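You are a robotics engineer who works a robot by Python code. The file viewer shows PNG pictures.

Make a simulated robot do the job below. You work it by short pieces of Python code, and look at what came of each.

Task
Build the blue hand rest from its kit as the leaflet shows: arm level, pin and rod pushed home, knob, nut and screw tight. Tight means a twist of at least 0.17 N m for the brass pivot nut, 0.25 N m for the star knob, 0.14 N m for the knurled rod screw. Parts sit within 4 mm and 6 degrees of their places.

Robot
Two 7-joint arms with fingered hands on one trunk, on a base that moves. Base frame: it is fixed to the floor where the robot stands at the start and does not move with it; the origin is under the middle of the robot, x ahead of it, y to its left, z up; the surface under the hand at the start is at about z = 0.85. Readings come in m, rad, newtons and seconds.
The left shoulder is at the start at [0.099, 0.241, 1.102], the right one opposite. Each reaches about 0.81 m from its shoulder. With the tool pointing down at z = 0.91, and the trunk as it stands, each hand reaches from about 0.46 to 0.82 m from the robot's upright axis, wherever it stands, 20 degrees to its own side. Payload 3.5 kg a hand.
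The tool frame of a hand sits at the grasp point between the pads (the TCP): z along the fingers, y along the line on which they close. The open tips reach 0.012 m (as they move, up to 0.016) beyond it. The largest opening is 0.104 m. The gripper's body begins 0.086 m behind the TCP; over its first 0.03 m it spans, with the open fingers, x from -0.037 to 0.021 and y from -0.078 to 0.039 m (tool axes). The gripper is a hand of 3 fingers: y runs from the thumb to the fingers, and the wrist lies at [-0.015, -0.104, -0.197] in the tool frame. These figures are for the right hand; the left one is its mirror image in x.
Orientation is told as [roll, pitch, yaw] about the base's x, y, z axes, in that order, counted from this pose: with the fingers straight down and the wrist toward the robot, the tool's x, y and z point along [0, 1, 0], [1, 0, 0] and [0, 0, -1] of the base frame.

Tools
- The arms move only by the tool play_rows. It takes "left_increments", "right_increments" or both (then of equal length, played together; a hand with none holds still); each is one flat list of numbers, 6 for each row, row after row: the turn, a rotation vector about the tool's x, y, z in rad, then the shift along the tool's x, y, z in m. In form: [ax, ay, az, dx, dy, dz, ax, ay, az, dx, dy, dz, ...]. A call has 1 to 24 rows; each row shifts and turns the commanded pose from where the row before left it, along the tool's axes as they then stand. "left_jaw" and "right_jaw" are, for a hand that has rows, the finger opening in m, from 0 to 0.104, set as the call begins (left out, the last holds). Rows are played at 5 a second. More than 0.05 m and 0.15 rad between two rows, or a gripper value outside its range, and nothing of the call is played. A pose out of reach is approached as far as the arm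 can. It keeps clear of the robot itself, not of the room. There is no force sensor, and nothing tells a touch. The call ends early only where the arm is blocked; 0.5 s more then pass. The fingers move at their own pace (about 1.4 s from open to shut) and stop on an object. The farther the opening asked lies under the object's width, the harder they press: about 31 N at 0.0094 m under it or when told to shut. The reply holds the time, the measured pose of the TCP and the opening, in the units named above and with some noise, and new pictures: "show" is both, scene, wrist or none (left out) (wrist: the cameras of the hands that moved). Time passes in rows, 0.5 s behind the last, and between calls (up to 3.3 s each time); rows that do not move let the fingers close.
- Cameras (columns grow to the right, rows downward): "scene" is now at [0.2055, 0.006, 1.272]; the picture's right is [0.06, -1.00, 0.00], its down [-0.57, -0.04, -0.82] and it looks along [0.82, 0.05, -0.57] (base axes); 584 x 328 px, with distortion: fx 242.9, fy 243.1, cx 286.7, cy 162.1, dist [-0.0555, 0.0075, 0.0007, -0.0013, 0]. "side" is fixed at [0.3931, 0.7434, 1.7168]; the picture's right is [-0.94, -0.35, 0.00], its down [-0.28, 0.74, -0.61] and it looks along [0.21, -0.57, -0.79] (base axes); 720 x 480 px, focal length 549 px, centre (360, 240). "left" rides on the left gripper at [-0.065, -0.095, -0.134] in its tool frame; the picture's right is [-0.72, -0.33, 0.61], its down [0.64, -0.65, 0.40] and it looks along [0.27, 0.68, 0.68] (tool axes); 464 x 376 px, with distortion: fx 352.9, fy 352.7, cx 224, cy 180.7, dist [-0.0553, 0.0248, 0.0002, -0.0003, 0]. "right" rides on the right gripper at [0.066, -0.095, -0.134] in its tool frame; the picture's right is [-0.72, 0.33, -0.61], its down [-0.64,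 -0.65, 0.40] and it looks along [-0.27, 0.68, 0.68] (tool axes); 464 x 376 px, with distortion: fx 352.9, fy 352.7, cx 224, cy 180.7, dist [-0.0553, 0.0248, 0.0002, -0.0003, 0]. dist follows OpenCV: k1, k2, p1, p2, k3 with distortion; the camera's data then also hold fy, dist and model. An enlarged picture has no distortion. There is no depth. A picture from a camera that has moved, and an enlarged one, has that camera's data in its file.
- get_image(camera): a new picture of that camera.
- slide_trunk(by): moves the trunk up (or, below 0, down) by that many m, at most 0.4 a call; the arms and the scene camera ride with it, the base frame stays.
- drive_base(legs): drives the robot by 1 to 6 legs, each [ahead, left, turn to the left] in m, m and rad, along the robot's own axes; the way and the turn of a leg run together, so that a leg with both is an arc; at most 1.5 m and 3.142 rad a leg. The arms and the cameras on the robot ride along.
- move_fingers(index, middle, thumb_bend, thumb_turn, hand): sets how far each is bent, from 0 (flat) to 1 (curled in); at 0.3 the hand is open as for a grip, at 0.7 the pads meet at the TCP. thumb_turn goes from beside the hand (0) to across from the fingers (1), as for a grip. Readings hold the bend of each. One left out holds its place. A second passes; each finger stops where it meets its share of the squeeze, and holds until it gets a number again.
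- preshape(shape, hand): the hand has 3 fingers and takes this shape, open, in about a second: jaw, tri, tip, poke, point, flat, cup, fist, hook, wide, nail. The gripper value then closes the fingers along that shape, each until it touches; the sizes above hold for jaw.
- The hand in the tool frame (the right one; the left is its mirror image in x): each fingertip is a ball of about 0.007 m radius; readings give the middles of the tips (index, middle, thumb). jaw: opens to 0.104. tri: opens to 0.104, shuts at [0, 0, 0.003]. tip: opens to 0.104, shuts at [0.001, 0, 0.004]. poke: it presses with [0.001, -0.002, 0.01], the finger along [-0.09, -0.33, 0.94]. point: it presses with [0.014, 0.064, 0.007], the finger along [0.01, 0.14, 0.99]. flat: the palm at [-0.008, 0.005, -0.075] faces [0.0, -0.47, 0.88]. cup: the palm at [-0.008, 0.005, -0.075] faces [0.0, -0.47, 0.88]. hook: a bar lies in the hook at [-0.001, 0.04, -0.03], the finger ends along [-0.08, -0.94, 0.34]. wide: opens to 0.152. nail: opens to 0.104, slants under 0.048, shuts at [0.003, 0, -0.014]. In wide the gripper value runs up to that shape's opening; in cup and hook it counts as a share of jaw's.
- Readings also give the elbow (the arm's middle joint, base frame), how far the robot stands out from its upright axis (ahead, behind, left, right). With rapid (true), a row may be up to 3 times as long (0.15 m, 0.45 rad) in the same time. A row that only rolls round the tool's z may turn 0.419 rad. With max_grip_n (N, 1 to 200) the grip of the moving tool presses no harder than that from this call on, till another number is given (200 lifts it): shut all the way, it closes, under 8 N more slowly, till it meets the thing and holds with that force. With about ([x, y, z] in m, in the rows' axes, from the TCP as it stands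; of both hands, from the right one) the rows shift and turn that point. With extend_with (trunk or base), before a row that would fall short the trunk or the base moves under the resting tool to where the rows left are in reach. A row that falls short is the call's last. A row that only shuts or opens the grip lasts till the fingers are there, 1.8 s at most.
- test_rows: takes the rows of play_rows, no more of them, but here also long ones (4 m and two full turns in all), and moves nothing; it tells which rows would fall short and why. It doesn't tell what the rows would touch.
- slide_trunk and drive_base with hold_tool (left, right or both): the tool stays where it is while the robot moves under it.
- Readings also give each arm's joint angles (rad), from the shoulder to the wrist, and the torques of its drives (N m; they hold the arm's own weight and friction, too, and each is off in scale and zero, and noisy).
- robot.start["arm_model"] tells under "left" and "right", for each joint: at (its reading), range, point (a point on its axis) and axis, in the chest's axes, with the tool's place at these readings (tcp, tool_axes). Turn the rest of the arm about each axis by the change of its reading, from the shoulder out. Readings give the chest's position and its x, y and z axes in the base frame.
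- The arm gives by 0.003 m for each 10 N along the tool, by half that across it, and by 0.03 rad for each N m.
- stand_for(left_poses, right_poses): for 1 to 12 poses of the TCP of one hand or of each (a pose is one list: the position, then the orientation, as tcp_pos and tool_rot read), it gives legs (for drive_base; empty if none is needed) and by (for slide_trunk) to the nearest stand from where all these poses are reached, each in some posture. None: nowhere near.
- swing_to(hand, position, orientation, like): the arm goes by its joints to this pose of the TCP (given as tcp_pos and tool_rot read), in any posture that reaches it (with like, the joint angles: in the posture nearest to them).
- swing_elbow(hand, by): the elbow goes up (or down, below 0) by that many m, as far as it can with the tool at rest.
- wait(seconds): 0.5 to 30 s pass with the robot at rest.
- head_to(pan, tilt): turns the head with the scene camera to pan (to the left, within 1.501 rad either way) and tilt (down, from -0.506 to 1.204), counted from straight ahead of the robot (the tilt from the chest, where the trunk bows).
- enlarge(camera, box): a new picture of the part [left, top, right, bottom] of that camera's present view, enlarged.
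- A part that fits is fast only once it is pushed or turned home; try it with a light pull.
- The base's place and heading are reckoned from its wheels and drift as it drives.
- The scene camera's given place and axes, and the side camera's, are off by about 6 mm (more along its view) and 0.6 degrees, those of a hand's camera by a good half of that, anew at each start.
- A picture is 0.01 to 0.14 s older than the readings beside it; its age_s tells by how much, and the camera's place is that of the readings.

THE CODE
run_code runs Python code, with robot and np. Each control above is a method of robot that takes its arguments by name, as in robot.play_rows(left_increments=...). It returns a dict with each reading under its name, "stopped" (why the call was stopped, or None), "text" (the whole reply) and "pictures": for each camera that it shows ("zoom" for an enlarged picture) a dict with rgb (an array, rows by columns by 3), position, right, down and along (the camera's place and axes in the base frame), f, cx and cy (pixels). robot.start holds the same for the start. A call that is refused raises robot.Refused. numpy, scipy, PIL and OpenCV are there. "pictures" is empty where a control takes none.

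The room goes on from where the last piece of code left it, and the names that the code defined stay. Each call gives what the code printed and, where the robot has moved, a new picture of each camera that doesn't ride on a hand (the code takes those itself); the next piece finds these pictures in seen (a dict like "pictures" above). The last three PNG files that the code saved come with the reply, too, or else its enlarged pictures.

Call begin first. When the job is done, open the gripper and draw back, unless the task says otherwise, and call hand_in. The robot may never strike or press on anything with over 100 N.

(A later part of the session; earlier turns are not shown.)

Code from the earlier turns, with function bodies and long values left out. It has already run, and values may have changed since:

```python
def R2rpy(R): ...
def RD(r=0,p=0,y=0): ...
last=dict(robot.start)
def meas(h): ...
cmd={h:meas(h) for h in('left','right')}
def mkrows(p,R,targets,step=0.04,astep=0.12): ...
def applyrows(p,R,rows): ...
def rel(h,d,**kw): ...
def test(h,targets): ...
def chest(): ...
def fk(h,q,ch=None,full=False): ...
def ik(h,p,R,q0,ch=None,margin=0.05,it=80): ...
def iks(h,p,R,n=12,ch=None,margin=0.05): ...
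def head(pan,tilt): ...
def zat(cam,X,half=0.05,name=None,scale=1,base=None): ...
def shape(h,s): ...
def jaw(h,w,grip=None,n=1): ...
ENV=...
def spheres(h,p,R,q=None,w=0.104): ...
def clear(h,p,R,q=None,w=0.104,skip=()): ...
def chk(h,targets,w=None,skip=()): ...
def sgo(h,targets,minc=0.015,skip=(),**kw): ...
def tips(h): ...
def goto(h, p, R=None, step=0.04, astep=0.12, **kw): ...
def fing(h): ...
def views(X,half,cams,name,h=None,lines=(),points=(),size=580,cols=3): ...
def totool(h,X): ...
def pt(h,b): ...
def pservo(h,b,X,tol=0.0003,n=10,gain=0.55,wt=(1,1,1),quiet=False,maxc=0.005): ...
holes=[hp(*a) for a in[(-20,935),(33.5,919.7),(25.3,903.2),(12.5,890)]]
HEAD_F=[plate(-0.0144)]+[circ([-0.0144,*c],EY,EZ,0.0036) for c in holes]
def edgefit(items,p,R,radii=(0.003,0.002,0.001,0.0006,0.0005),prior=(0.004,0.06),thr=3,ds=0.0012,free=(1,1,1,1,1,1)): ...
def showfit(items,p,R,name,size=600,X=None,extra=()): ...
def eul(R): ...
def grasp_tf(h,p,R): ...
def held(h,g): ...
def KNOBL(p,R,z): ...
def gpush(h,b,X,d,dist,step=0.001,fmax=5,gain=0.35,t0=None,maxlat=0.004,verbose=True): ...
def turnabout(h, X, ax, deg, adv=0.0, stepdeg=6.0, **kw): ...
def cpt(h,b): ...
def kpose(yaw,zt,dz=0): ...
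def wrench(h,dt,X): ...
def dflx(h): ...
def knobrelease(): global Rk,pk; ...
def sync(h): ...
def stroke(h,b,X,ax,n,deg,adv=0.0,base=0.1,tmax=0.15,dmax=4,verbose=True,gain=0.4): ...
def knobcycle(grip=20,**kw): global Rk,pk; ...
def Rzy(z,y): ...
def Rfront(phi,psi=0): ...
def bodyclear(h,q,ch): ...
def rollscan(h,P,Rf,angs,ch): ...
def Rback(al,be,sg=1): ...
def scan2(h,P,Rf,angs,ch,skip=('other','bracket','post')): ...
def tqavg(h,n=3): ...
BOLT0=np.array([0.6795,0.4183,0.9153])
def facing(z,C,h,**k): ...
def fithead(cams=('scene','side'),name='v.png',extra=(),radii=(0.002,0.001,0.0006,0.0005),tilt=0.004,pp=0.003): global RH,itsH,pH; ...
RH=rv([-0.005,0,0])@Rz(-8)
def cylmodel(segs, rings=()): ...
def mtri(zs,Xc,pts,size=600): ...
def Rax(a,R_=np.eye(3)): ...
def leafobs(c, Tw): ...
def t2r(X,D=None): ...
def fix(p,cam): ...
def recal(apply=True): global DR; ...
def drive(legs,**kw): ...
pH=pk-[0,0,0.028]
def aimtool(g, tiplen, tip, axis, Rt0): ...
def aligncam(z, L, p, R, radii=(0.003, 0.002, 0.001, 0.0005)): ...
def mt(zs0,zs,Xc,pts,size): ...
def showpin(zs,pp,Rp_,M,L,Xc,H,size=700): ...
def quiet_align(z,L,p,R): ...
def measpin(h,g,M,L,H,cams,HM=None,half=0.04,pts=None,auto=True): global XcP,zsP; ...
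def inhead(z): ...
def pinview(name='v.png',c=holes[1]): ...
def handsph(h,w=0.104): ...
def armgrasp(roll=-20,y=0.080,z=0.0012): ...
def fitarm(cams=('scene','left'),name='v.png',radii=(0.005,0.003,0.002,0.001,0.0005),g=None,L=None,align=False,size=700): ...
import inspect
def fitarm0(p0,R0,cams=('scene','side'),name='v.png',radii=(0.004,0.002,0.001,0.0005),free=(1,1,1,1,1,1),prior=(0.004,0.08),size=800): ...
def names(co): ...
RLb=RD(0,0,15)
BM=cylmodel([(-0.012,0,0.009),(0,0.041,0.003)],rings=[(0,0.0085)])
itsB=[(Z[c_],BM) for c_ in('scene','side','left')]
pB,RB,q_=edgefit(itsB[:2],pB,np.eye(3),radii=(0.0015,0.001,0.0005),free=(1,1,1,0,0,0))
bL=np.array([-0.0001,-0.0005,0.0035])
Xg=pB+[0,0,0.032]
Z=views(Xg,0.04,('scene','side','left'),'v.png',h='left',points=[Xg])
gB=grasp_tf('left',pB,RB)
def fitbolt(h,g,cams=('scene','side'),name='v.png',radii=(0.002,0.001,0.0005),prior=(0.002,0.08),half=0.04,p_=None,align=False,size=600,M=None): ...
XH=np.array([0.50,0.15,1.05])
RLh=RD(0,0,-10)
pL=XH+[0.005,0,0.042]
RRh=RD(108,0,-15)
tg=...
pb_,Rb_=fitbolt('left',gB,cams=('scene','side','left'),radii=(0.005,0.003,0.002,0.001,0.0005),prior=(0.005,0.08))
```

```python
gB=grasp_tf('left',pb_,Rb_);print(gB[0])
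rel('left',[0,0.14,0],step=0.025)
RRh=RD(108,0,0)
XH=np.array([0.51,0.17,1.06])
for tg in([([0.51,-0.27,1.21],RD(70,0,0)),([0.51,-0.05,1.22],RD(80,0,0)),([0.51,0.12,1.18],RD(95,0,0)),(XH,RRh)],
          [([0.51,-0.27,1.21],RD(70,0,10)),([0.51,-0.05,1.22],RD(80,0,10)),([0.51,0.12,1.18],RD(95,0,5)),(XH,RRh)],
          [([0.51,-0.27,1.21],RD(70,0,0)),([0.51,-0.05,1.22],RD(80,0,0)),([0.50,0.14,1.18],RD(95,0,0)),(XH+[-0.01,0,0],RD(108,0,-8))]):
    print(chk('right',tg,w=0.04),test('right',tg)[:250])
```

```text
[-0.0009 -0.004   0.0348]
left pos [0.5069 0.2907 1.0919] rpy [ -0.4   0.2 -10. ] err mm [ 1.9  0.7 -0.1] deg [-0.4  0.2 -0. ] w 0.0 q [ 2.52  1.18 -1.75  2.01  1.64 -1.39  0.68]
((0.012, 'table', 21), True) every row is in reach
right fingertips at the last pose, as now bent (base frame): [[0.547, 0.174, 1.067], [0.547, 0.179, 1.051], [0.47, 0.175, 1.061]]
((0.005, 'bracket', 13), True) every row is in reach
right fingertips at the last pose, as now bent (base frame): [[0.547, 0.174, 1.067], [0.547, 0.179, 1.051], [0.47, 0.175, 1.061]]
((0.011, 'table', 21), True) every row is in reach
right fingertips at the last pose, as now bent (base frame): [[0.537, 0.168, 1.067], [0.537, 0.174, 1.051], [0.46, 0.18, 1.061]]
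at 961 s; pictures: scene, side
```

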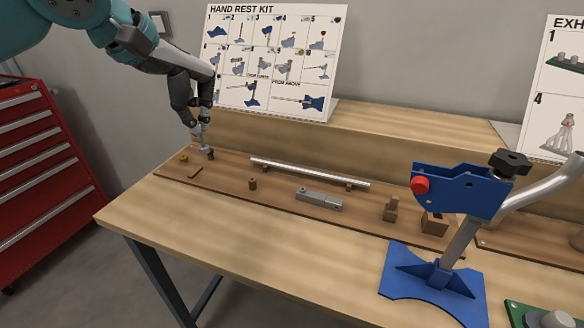

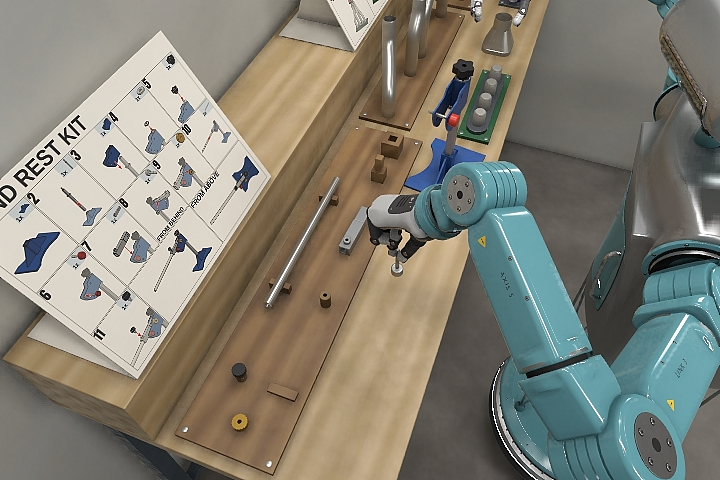

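```python
def pathq(h,targets):
    p,R=cmd[h];rows,_,_=mkrows(p,R,targets,0.015,0.08);q=np.array(last[h+'_joint angles'])
    for r in rows:
        p,R=applyrows(p,R,[r]);q,ok=ik(h,p,R,q,margin=0.0)
    return q
for XH in([0.50,0.14,1.12],[0.50,0.12,1.16],[0.50,0.10,1.19]):
    XH=np.array(XH);RRh=RD(108,0,-5)
    tg=[([0.51,-0.27,1.22],RD(70,0,0)),([0.51,-0.05,1.23],RD(80,0,0)),([0.50,0.08,1.21],RD(95,0,0)),(XH,RRh)]
    q_=pathq('right',tg)
    print(XH,chk('right',tg,w=0.04),test('right',tg)[:22],q_.round(2),fk('right',q_,full=True)[2][3])
    print('   left',test('left',[(XH+[0.004,0,0.04],RD(0,0,-10))])[:200])
```

```text
[0.5  0.14 1.12] ((0.014, 'table', 21), True) every row is in reach
 [ 1.08  0.21 -1.09  2.09 -0.31 -0.74  2.8 ] [ 0.3515 -0.2786  0.9134]
   left every row is in reach
left fingertips at the last pose, as now bent (base frame): [[0.508, 0.139, 1.156], [0.504, 0.151, 1.219], [0.494, 0.143, 1.157]]
[0.5  0.12 1.16] ((0.018, 'bracket', 11), True) every row is in reach
 [ 1.2   0.26 -1.06  2.16 -0.16 -0.81  2.79] [ 0.3703 -0.2953  0.9447]
   left every row is in reach
left fingertips at the last pose, as now bent (base frame): [[0.508, 0.119, 1.196], [0.504, 0.131, 1.259], [0.494, 0.123, 1.197]]
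[0.5  0.1  1.19] ((0.018, 'bracket', 11), True) every row is in reach
 [ 1.28  0.32 -1.02  2.21 -0.05 -0.85  2.79] [ 0.3801 -0.3127  0.9701]
   left every row is in reach
left fingertips at the last pose, as now bent (base frame): [[0.508, 0.099, 1.226], [0.504, 0.111, 1.289], [0.494, 0.103, 1.227]]
at 961 s; pictures: scene, side
```

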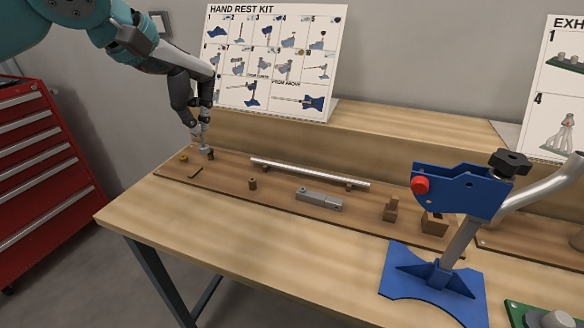

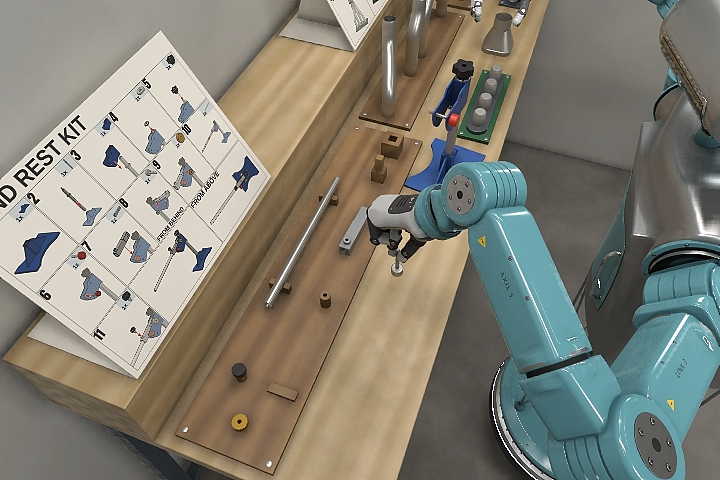

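```python
head(-0.15,0.4);fithead(name='w.png')
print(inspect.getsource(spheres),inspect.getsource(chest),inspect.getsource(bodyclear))
psi=eul(RH)[2];HP=pH+RH@[0,*holes[0]];nH=RH[:,0]
def loc_clear(h,p,R,q,w):
    # clearance to the bracket in its own frame (fingertips left out) and to the knob
    C,r=spheres(h,np.array(p),R,q,w);Cl=(C-pH)@RH
    bx=lambda a,b:np.linalg.norm(np.maximum(np.maximum(np.array(a)-Cl,Cl-np.array(b)),0),axis=1)-r
    d=np.minimum(bx([-0.0144,-0.012,-0.076],[0.0144,0.097,0]),bx([-0.022,-0.022,0.005],[0.022,0.022,0.028]))
    d=np.minimum(d,bx([-0.013,-0.013,-0.24],[0.013,0.013,0]))
    return round(float(d.min()),3),int(d.argmin())
t_,Rc_=chest()
for dx in(0,-0.05):
  ch_=(t_+[dx,0,0],Rc_)
  for be in(10,18,26):
    s=''
    for al in(15,25,35,45,55,65):
        Rt=RH@Rback(al,be);o=[]
        for xx in(0.0734,0.0204):
            P=HP+nH*xx-Rt@[0,0,0.0035];qs=[q for q in iks('right',P,Rt,6,ch_,0.08) if bodyclear('right',q,ch_)>0.02]
            o.append(max([min(clear('right',P,Rt,q,0.02,('other','bracket','post','pinH'))[0],loc_clear('right',P,Rt,q,0.02)[0]+(0.0 if xx>0.03 else 0.0)) for q in qs]+[-0.099]))
        s+=' al%d:%3d/%3d'%(al,o[0]*1000,o[1]*1000)
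    print(dx,be,s)
```

```text
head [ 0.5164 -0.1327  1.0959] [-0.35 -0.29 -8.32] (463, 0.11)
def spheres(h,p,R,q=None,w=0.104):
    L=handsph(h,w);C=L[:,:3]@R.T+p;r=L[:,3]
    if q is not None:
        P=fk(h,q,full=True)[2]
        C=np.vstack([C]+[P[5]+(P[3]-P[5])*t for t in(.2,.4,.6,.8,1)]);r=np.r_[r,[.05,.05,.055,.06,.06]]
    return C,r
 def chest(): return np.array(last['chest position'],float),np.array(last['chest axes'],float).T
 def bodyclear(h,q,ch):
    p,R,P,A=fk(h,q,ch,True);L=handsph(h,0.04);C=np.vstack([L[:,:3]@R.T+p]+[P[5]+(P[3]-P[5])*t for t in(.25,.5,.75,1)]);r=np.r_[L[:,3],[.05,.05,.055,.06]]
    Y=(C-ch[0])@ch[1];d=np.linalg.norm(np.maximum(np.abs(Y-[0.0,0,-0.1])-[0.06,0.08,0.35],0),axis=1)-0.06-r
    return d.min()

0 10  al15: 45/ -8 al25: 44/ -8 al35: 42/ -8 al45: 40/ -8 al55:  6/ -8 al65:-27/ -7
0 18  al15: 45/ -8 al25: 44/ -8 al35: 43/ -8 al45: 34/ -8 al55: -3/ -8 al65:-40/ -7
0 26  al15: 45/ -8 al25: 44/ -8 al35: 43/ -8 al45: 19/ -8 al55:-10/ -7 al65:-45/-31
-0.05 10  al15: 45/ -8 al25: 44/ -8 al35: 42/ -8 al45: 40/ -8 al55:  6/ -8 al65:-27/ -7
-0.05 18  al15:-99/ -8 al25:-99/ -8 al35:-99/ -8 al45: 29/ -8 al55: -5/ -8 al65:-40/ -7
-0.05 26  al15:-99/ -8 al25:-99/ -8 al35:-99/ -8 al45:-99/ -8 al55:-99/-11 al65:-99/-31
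at 962 s; pictures: scene, side, w.png
```

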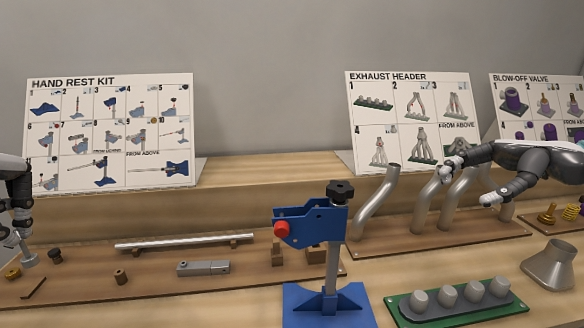

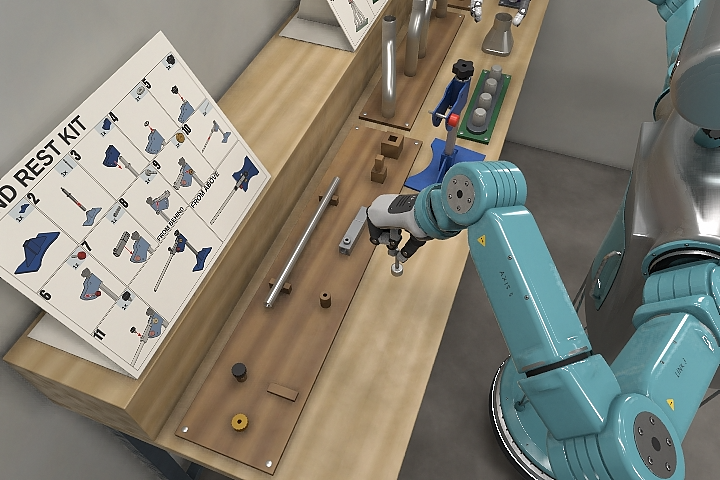

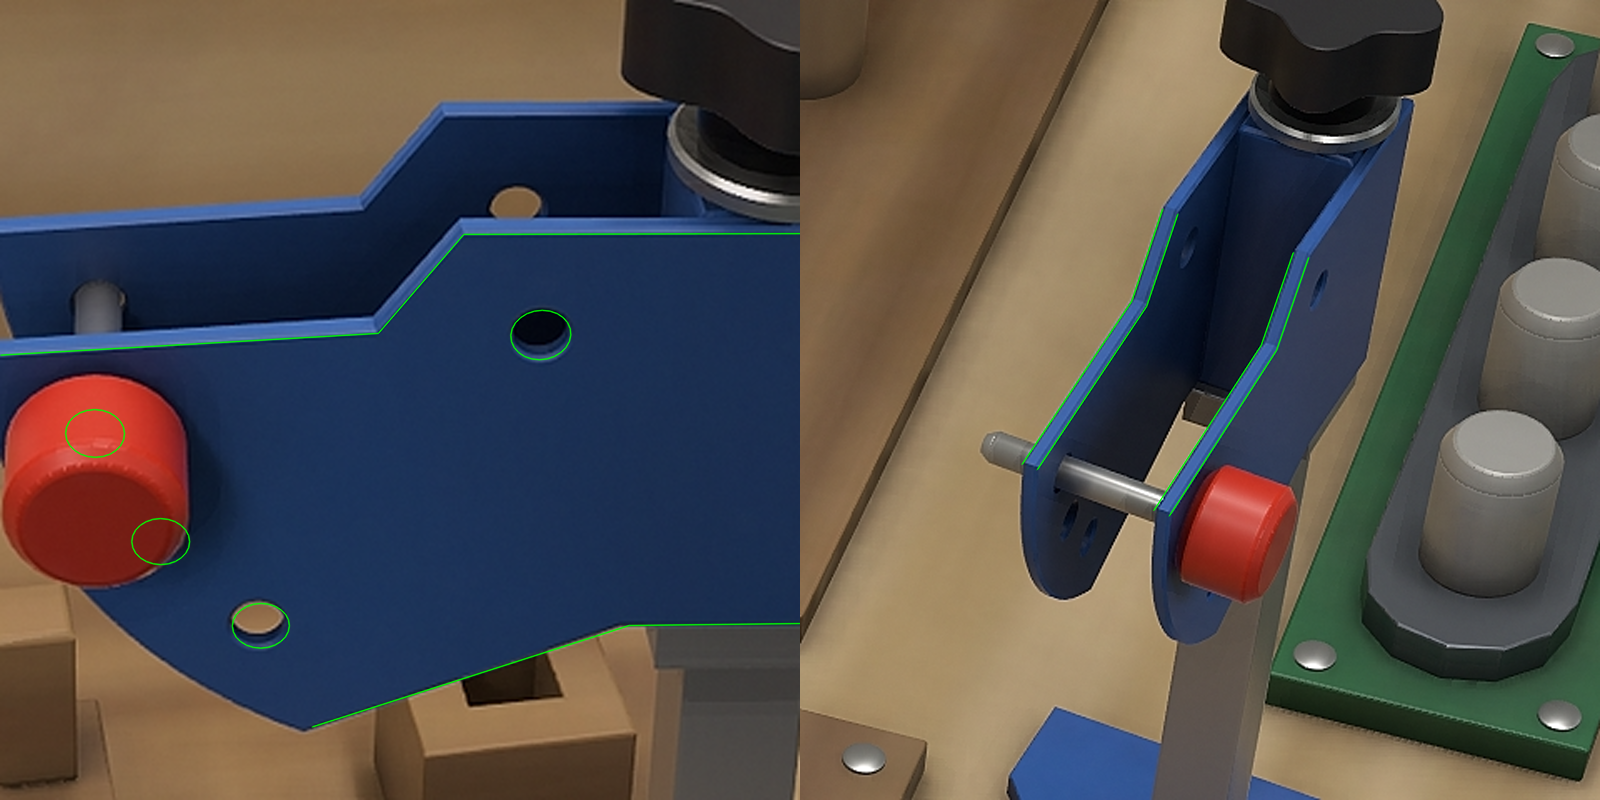

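```python
shape('right','tip');jaw('right',0.045,grip=200);sync('right')
XH=np.array([0.495,0.11,1.19]);RRh=RD(105,0,-5)
print(sgo('right',[([0.51,-0.27,1.23],RD(70,0,0)),([0.51,-0.05,1.245],RD(80,0,0))]));print(last['right_elbow'])
print(sgo('right',[([0.50,0.07,1.22],RD(95,0,0))]));print(last['right_elbow'])
print(sgo('right',[(XH-RRh@[0,0,0.0035],RRh)]));print(last['right_elbow']);fing('right');fing('left')
head(0.35,0.25)
```

```text
right pos [ 0.5096 -0.049   1.2454] rpy [80.   0.2  0.2] err mm [-0.4  1.   0.4] deg [-0.   0.2  0.2] w 0.0448 q [ 1.91  0.96 -1.09  2.12  1.4  -0.67  1.97]
True
[0.305, -0.4718, 1.1359]
right pos [0.4991 0.073  1.2188] rpy [95.1  0.1  0. ] err mm [-0.9  3.  -1.2] deg [ 0.1  0.1 -0. ] w 0.0448 q [ 1.62  0.55 -1.06  2.2   0.49 -0.78  2.64]
True
[0.384, -0.3766, 1.0651]
right pos [0.4948 0.1073 1.1896] rpy [105.    0.   -5.2] err mm [0.1 0.7 0.5] deg [ 0.  -0.  -0.2] w 0.0448 q [ 1.26  0.28 -0.98  2.21  0.03 -0.9   2.66]
True
[0.3772, -0.2992, 0.9664]
right w 0.0448 tips [  0.6  30.    3.7  -8.9  -3.9 -47.7  -0.5 -29.2   3.1] bend [0.52, 0.93, 0.53, 1.0]
left w 0.0 tips [ -1.2   3.9   3.6   9.1  -3.3 -58.1  -1.1 -10.7   3.2] bend [0.68, 1.0, 0.68, 1.0]
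at 971 s; pictures: scene, side
```

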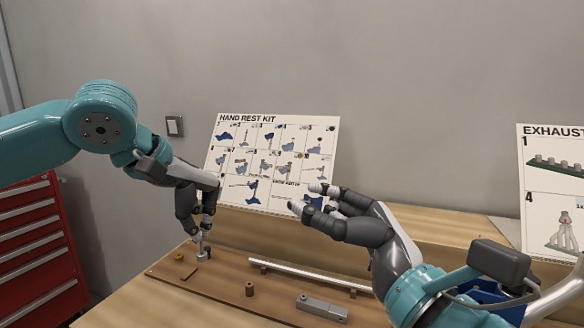

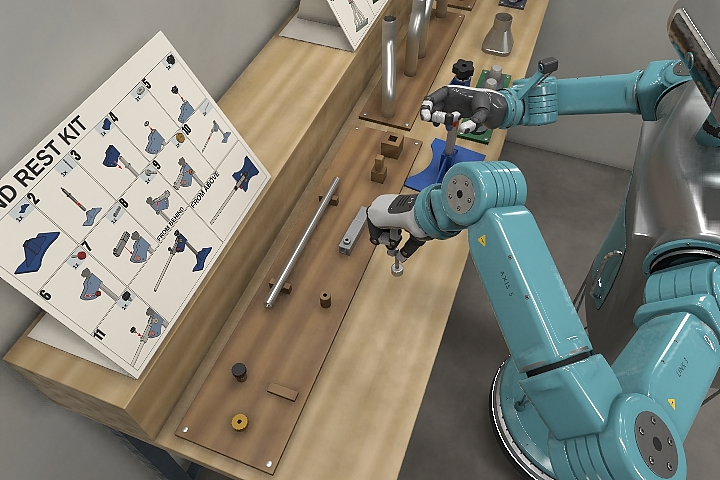

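```python
bR=np.array([0,0.0002,0.0035])
bHd=gB[0]+gB[1]@[0,0,-0.006]
Xp=pt('right',bR);RLh=RD(0,0,-10)
print(sgo('left',[([0.50,0.25,1.22],RLh),(Xp+[0,0.032,0]-RLh@bHd,RLh)],step=0.025,minc=0.005));fing('left')
pb_,Rb_=fitbolt('left',gB,cams=('scene','side','right'),radii=(0.003,0.002,0.001,0.0005),prior=(0.004,0.08),half=0.05)
```

```text
left pos [0.5018 0.1435 1.2304] rpy [  0.1  -0.2 -10.1] err mm [ 2.4  0.5 -0.7] deg [ 0.  -0.2 -0.1] w 0.0 q [ 2.65  0.64 -1.58  1.64  1.81 -1.59  0.87]
True
left w 0.0 tips [ -1.2   3.9   3.6   9.1  -3.3 -58.1  -1.1 -10.7   3.2] bend [0.68, 1.0, 0.68, 1.0]
bolt [0.4954 0.1443 1.1955] axis [ 0.0861 -0.0136  0.9962] (270, 0.16) moved mm [-2.4  1.  -0. ]
at 974 s; pictures: scene, side, v.png
```

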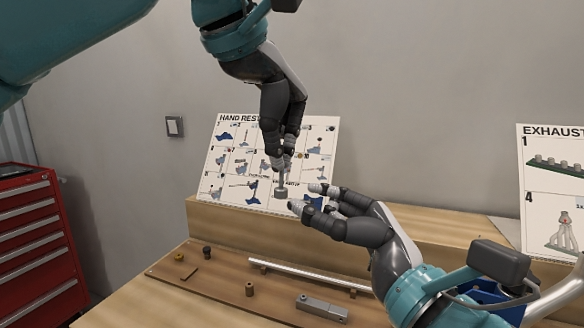

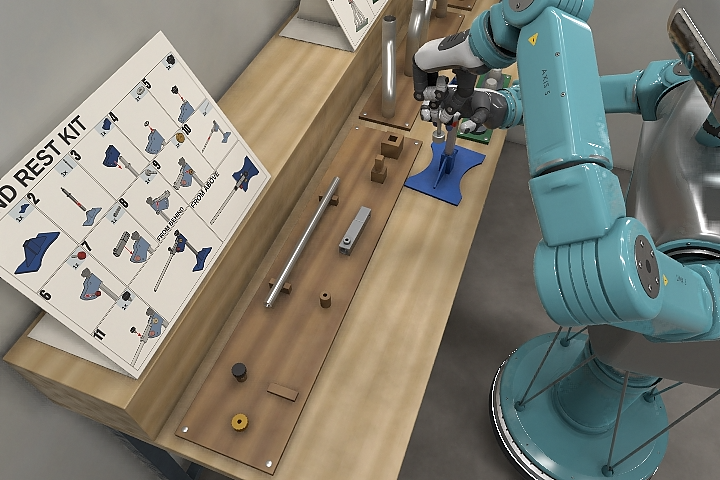

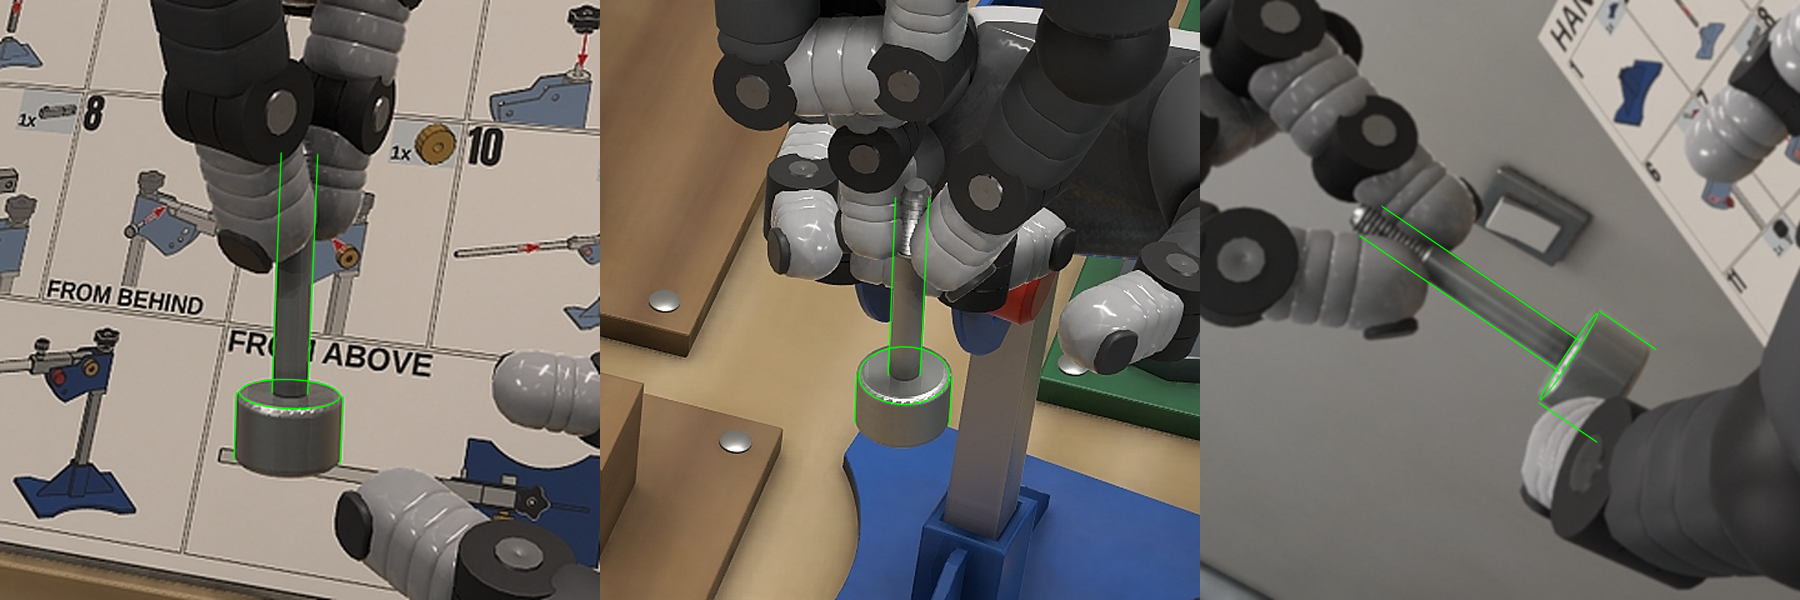

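```python
gB=grasp_tf('left',pb_,Rb_);bHd=gB[0]+gB[1]@[0,0,-0.006]
_,RLh,_=aimtool(gB,0,[0,0,0],np.array([0,0,-1.]),meas('left')[1]);print(np.degrees(R2rpy(RLh)))
Xp=pt('right',bR)
goto('left',Xp+[0,0.02,0]-RLh@bHd,RLh,tol=0.001)
goto('left',Xp-RLh@bHd,RLh)
jaw('right',0.03);fing('right')
pb_,Rb_=fitbolt('left',gB,cams=('scene','side','right'),radii=(0.0015,0.001,0.0005),prior=(0.002,0.04),half=0.04)
print('head centre in right tool',totool('right',pb_+Rb_@[0,0,-0.006])*1000, 'axis',meas('right')[1].T@Rb_[:,2])
Z=views(Xp,0.035,('scene','side','right','left'),'w.png',h='right',points=[Xp],size=450,cols=4)
```

```text
[  0.1519  -5.1729 -10.0885]
left at [0.4987 0.1303 1.2306] off mm [ 0.17 -0.3  -0.92] deg [-0.07  0.15 -0.06] cmd off [-0.6 -1.6  0.2] n 9
left at [0.4988 0.1108 1.2315] off mm [ 0.27  0.2  -0.02] deg [-0.07  0.15 -0.06] cmd off [-1.3 -1.8  0.3] n 5
right w 0.0308 tips [ -0.4  21.2   4.7  -8.9  -3.9 -47.7  -0.2 -21.5   2.5] bend [0.59, 0.93, 0.58, 1.0]
bolt [0.4972 0.111  1.1957] axis [-0.0413 -0.0005  0.9991] (272, 0.12) moved mm [ 1.8 -0.2 -0.6]
head centre in right tool [-0.9665  2.2839  4.747 ] axis [ 0.966  -0.0431  0.2549]
at 984 s; pictures: scene, side, v.png, w.png
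```

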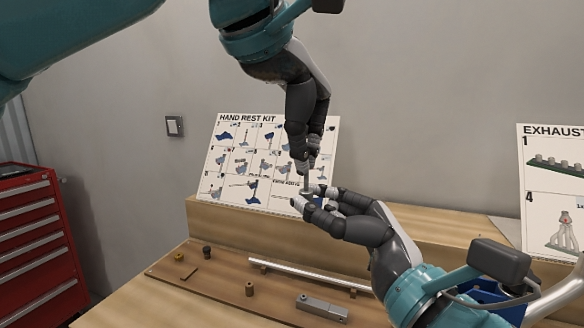

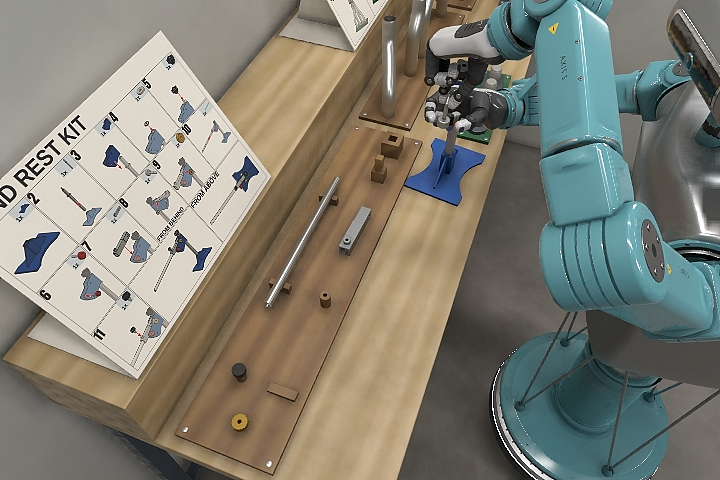

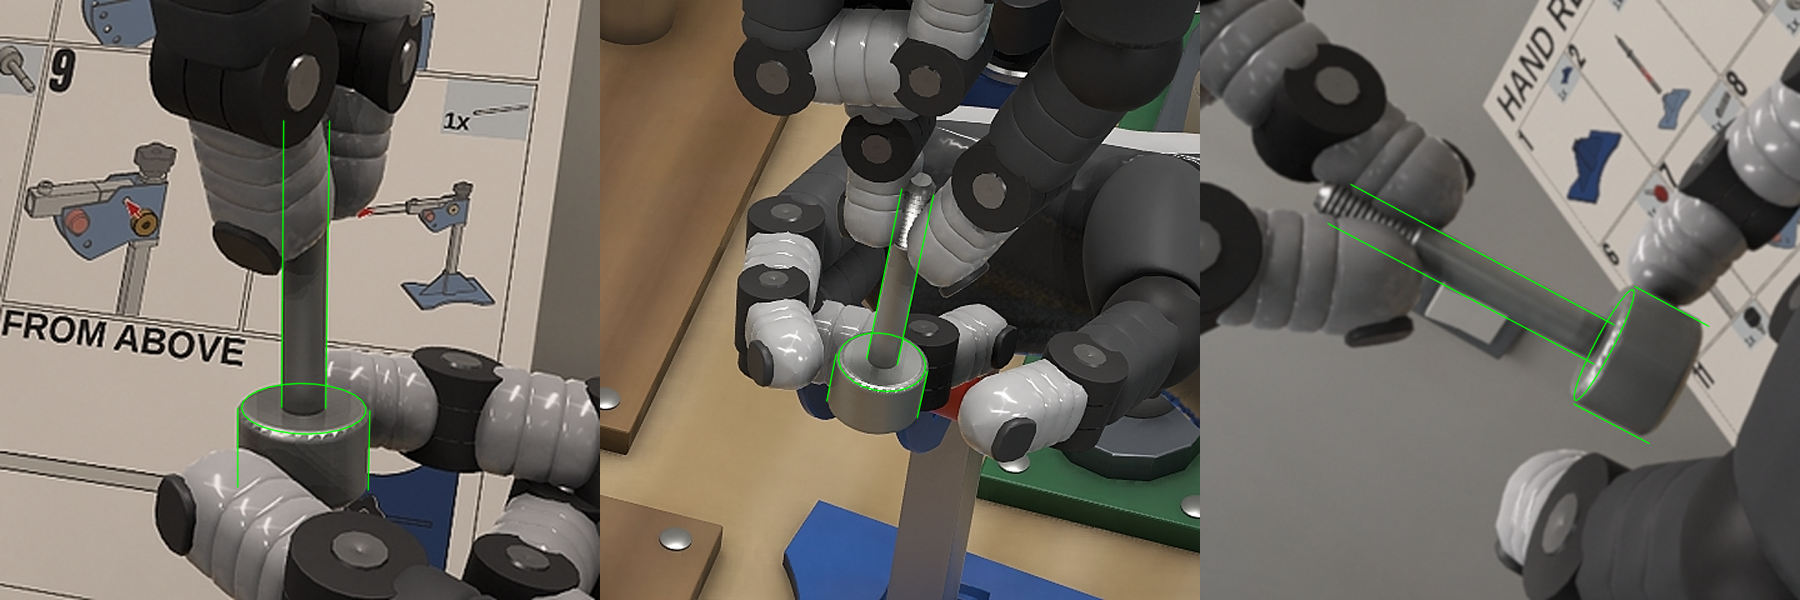

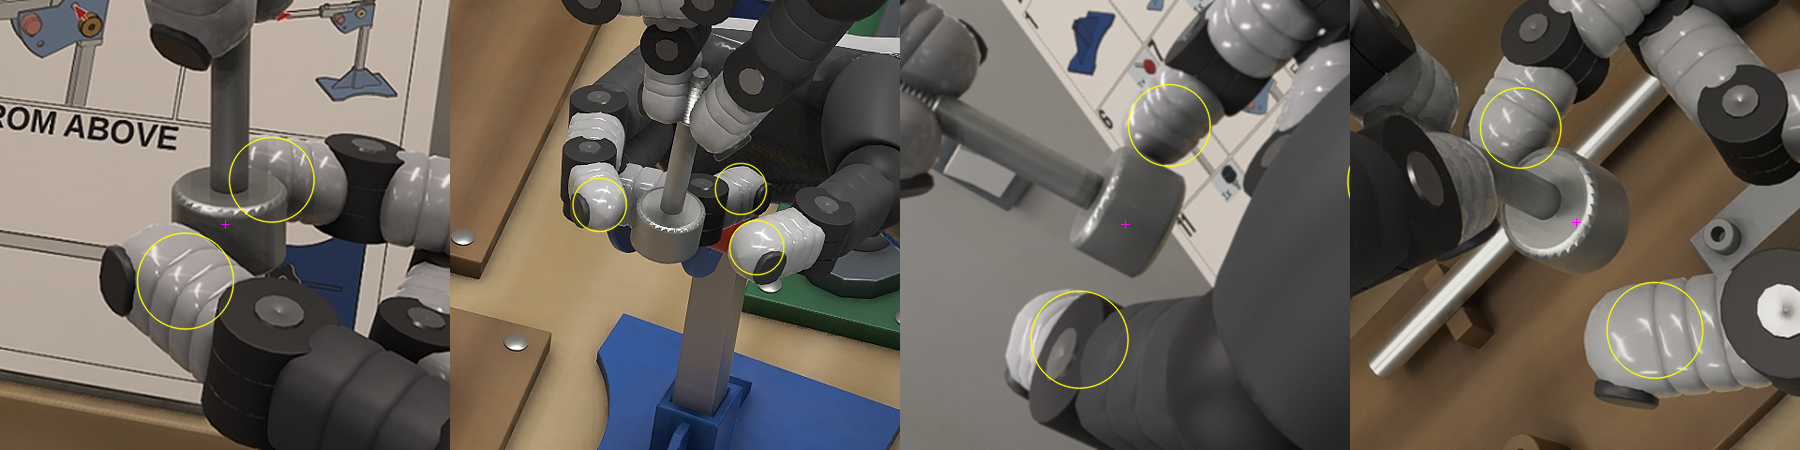

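```python
gB=grasp_tf('left',pb_,Rb_);bHd=gB[0]+gB[1]@[0,0,-0.006]
pservo('left',bHd,pt('right',np.array([-0.0003,0.0,0.003])),tol=0.0004)
jaw('right',0.0,grip=7);fing('right');fing('left')
jaw('right',0.0,grip=16);fing('right');fing('left')
pb_,Rb_=fitbolt('left',gB,cams=('scene','side','right'),radii=(0.0015,0.001,0.0005),prior=(0.002,0.04),half=0.04)
print('head centre in right tool',totool('right',pb_+Rb_@[0,0,-0.006])*1000, 'axis',meas('right')[1].T@Rb_[:,2])
```

```text
point off mm [-0.06 -1.05  1.3 ] n 9
right w 0.0143 tips [  0.9  11.8   3.2  -9.   -3.6 -48.4   0.5 -14.4   2. ] bend [0.65, 0.94, 0.64, 1.0]
left w 0.0 tips [ -1.3   3.6   4.2   9.1  -3.3 -58.1  -0.4 -11.3   3.2] bend [0.67, 1.0, 0.69, 1.0]
right w 0.0115 tips [  4.   11.6   4.4  -9.   -2.8 -54.7   1.4 -13.4   2.1] bend [0.65, 0.98, 0.65, 1.0]
left w 0.0 tips [ -1.3   3.6   4.2   9.1  -3.3 -58.1  -1.2 -10.9   3.1] bend [0.68, 1.0, 0.69, 1.0]
bolt [0.4947 0.1072 1.1976] axis [-0.0266  0.0313  0.9992] (271, 0.15) moved mm [-0.2 -1.5  0.4]
head centre in right tool [ 2.7404 -0.4458  0.0728] axis [ 0.9577 -0.0343  0.2858]
at 992 s; pictures: scene, side, v.png
```

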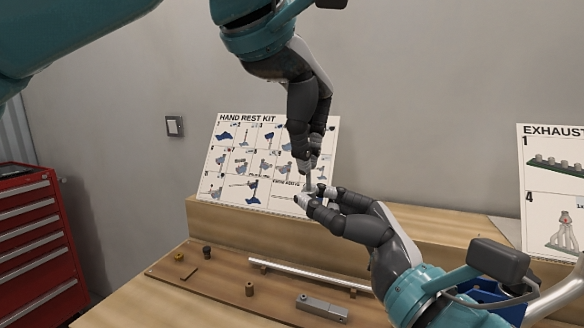

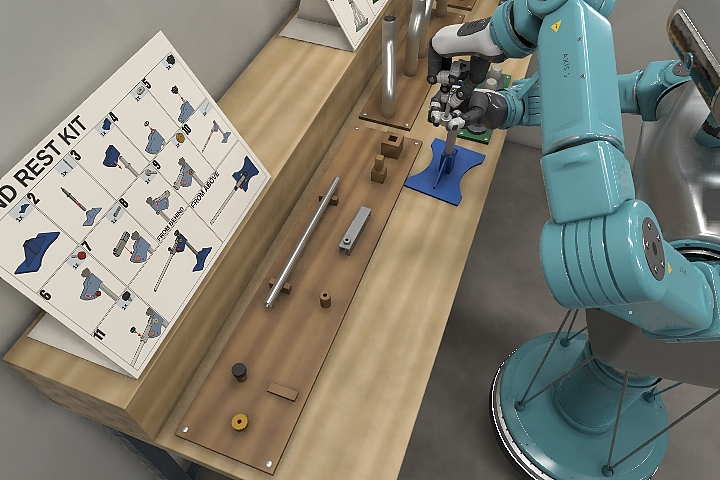

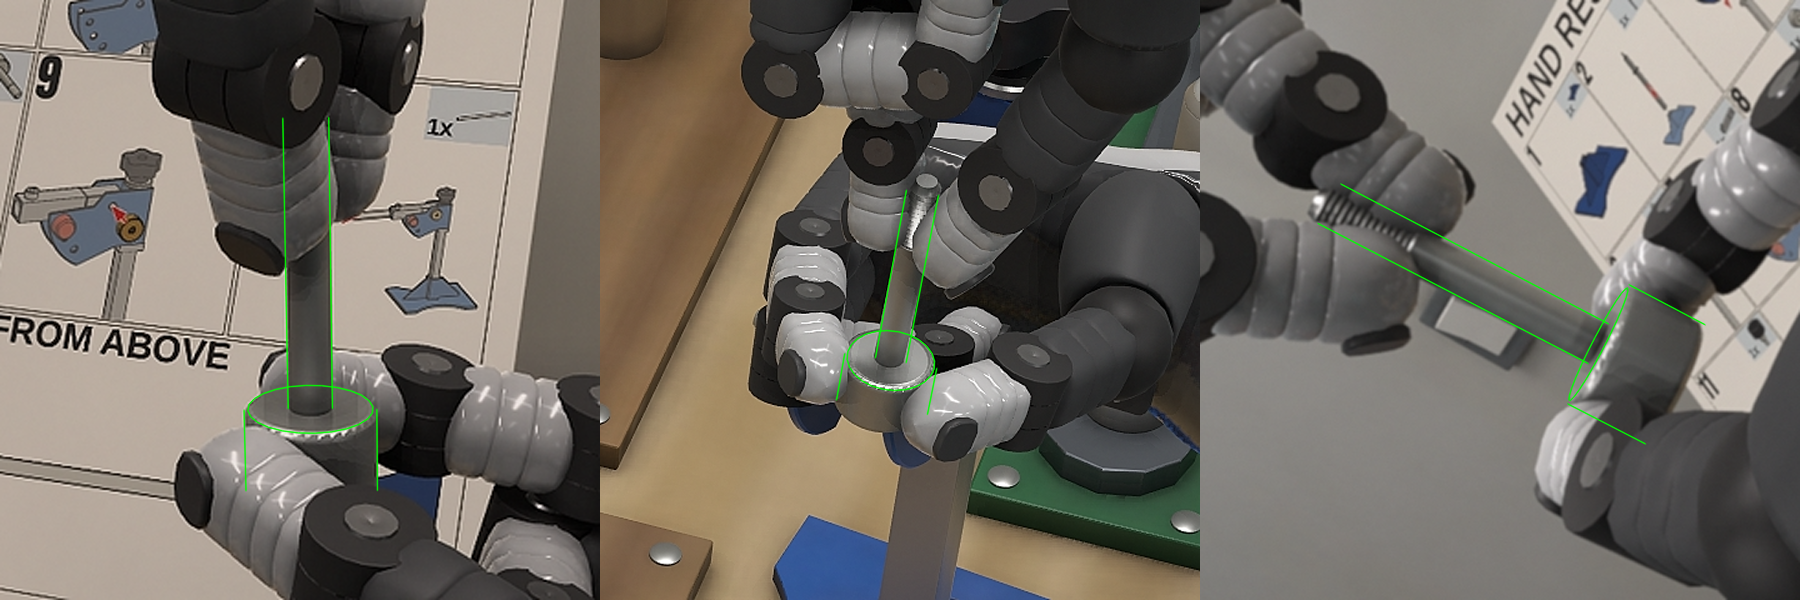

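```python
jaw('right',0.027,grip=7);fing('right');sync('right')
pb_,Rb_=fitbolt('left',gB,cams=('scene','side','right'),radii=(0.0015,0.001,0.0005),prior=(0.002,0.04),half=0.04,name=None)
Hc=pb_+Rb_@[0,0,-0.0058];print(totool('right',Hc)*1000)
pservo('right',np.array([0.0003,-0.0005,0.0032]),Hc,tol=0.0005)
gB=grasp_tf('left',pb_,Rb_)
pb_,Rb_=fitbolt('left',gB,cams=('scene','side','right'),radii=(0.0015,0.001,0.0005),prior=(0.002,0.04),half=0.04)
print('head centre in right tool',totool('right',pb_+Rb_@[0,0,-0.0058])*1000, 'axis',meas('right')[1].T@Rb_[:,2]);fing('right')
```

```text
right w 0.028 tips [  0.4  21.1   4.   -8.6  -3.9 -48.2   0.4 -20.8   3.8] bend [0.59, 0.93, 0.59, 1.0]
bolt [0.4952 0.1082 1.1963] axis [-0.0233  0.0039  0.9997] (283, 0.13) moved mm [-0.4 -0.1  0.1]
[ 0.7221 -0.1317  0.7993]
point off mm [-0.46 -1.15 -0.88] n 9
bolt [0.4951 0.1084 1.1963] axis [-0.0244  0.0019  0.9997] (271, 0.13) moved mm [-0.1  0.2 -0. ]
head centre in right tool [ 0.7653 -0.2102  4.7581] axis [ 0.965  -0.0255  0.2609]
right w 0.028 tips [  0.2  21.1   3.6  -8.9  -3.6 -47.1   0.4 -20.8   3.8] bend [0.59, 0.93, 0.59, 1.0]
at 998 s; pictures: scene, side, v.png
```

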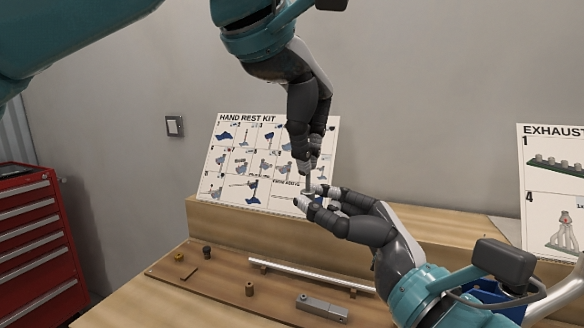

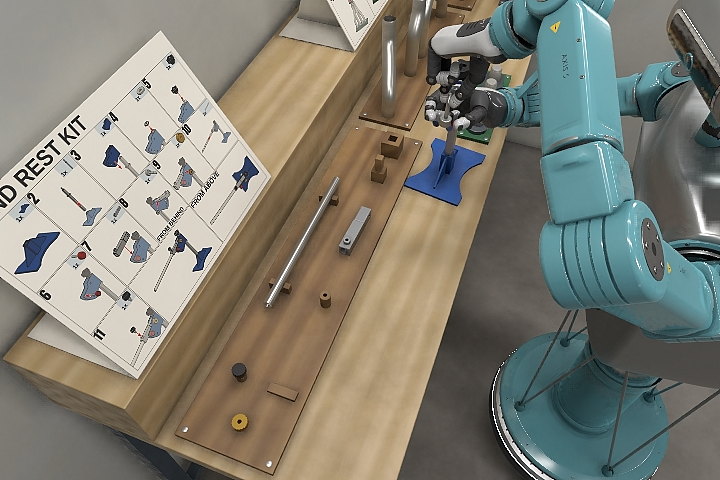

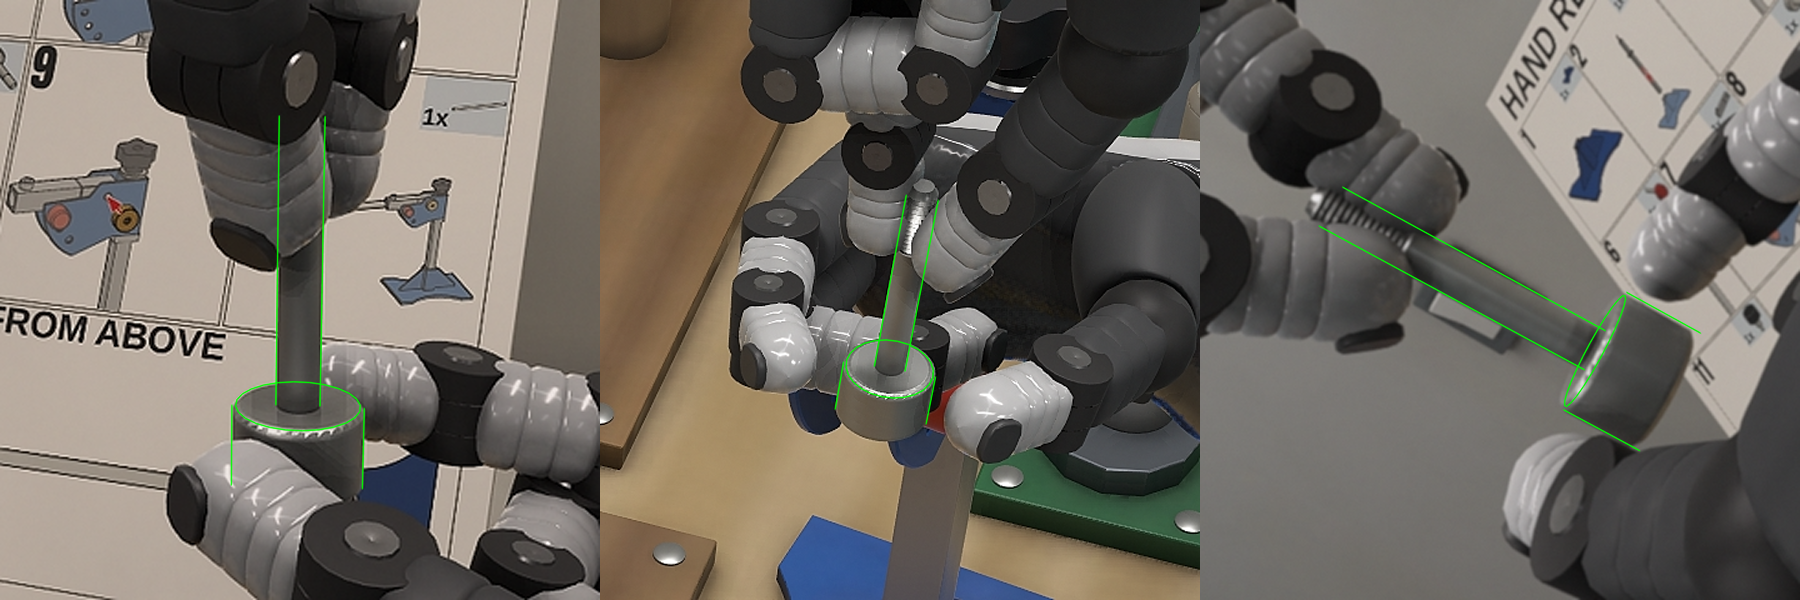

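```python
def nudge(h,b,X,tol=0.0005,n=14,gain=0.3,mx=0.0006,quiet=False,wt=None):
    # small slow steps, to creep up on the aim without overshoot
    for i in range(n):
        e=np.array(X)-pt(h,b)
        if wt is not None: e=e-wt*(e@wt)
        if np.linalg.norm(e)<tol: break
        s=gain*e;s*=min(1,mx/np.linalg.norm(s))
        rel(h,s,quiet=True,extra=2)
    if not quiet: print('point off mm',((pt(h,b)-X)*1000).round(2),'n',i)
Hc=pb_+Rb_@[0,0,-0.0058]
nudge('right',np.array([0.0006,-0.0005,0.0035]),Hc)
print(totool('right',Hc)*1000)
jaw('right',0.0,grip=7);fing('right')
jaw('right',0.0,grip=12);fing('right');fing('left')
pb_,Rb_=fitbolt('left',gB,cams=('scene','side','right'),radii=(0.0015,0.001,0.0005),prior=(0.002,0.04),half=0.04)
print('head centre in right tool',totool('right',pb_+Rb_@[0,0,-0.0058])*1000, 'axis',meas('right')[1].T@Rb_[:,2])
```

```text
point off mm [0.51 0.06 0.71] n 13
[-0.0613 -1.0013  3.2151]
right w 0.0162 tips [  1.1  12.2   4.2  -8.7  -3.9 -49.7   0.7 -15.9   3.2] bend [0.66, 0.94, 0.63, 1.0]
right w 0.0148 tips [  2.1  12.3   4.   -9.3  -2.9 -55.8   0.4 -14.8   2.2] bend [0.65, 0.99, 0.63, 1.0]
left w 0.0 tips [ -1.7   2.8   4.2   9.1  -3.3 -58.1   0.2 -10.4   3.4] bend [0.68, 1.0, 0.68, 1.0]
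bolt [0.4951 0.1088 1.1967] axis [-0.0456  0.003   0.999 ] (254, 0.12) moved mm [0.1 0.6 0.2]
head centre in right tool [ 0.3623 -0.9975  3.5882] axis [ 0.9645 -0.0467  0.2599]
at 1010 s; pictures: scene, side, v.png
```

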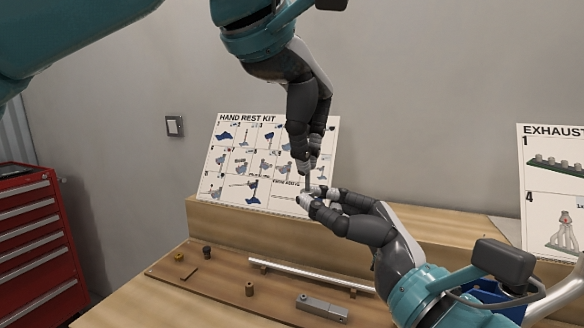

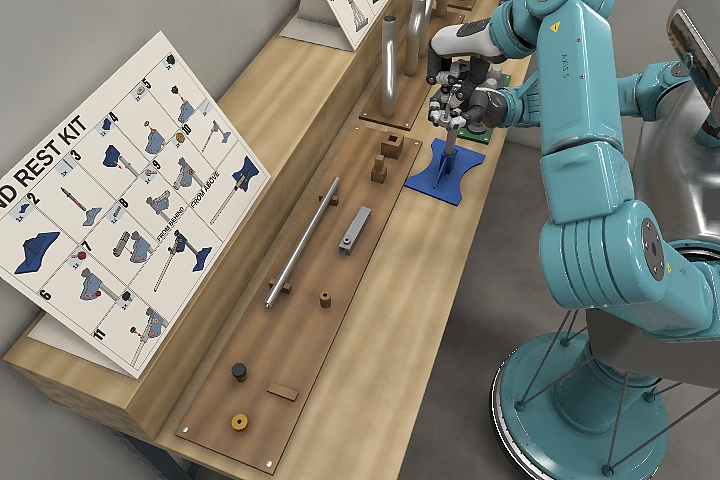

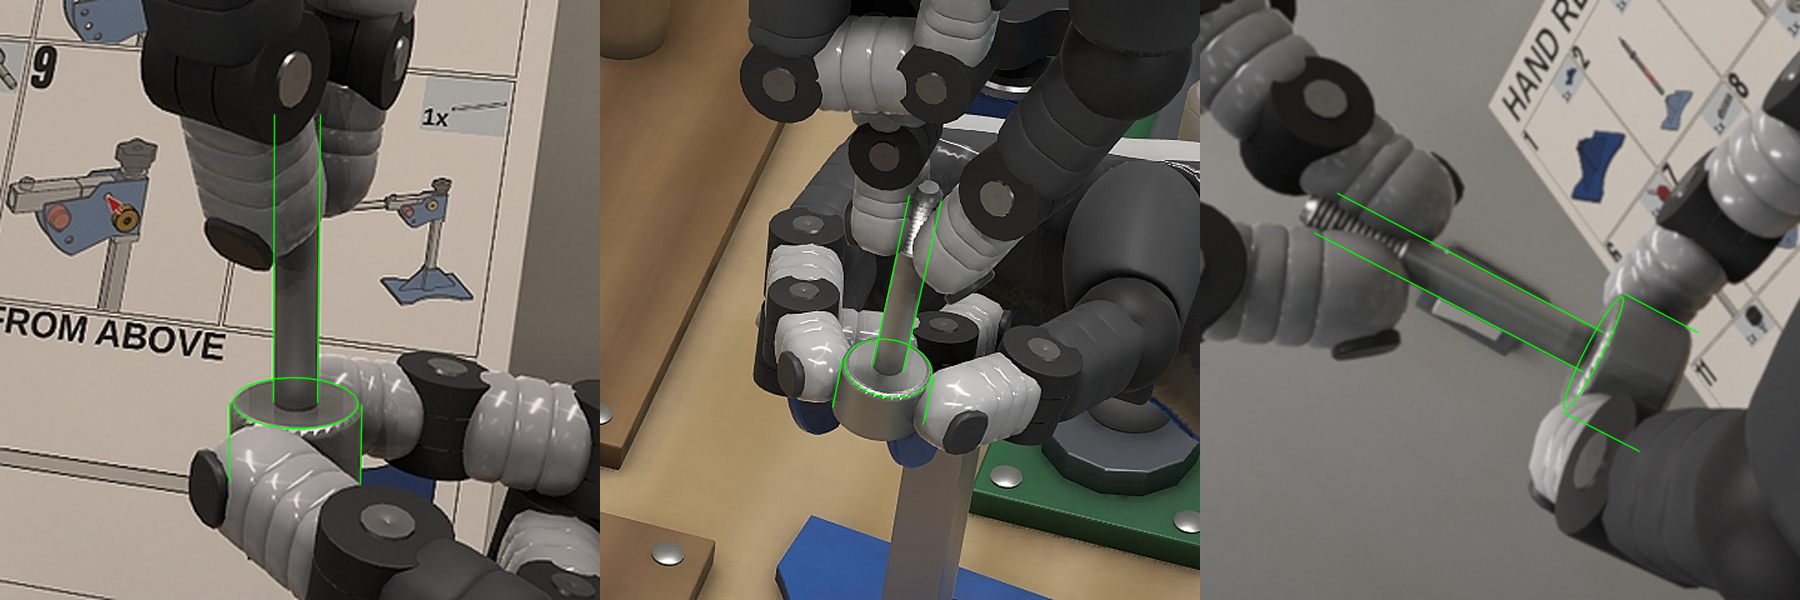

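```python
gBr=grasp_tf('right',pb_,Rb_)
jaw('left',0.03);sync('left');fing('right')
rel('left',[0,0.01,0.03],step=0.015,quiet=True);rel('left',[0,0.10,0.0]);fing('right')
pb_,Rb_=fitbolt('right',gBr,cams=('scene','side','right'),radii=(0.003,0.0015,0.001,0.0005),prior=(0.002,0.1),half=0.04)
gBr=grasp_tf('right',pb_,Rb_)
print('head centre in right tool',totool('right',pb_+Rb_@[0,0,-0.0058])*1000, 'axis',meas('right')[1].T@Rb_[:,2])
```

```text
right w 0.0139 tips [  1.3  11.7   3.2  -7.7  -1.9 -59.6   2.  -14.7   3.1] bend [0.65, 1.0, 0.64, 1.0]
left pos [0.4963 0.2182 1.2628] rpy [ -0.   -5.2 -10.1] err mm [-1.  -0.1  0.8] deg [-0.1 -0.1 -0. ] w 0.0304 q [ 2.69  0.82 -1.54  1.64  1.78 -1.63  0.71]
right w 0.0131 tips [  2.   12.9   4.   -7.7  -1.9 -59.6   1.8 -15.4   2.8] bend [0.65, 1.0, 0.65, 1.0]
bolt [0.4951 0.1089 1.1977] axis [-0.0081 -0.0248  0.9997] (278, 0.11) moved mm [0.4 0.1 1. ]
head centre in right tool [ 1.2638 -0.8619  4.1061] axis [ 0.9716 -0.0069  0.2365]
at 1014 s; pictures: scene, side, v.png
```

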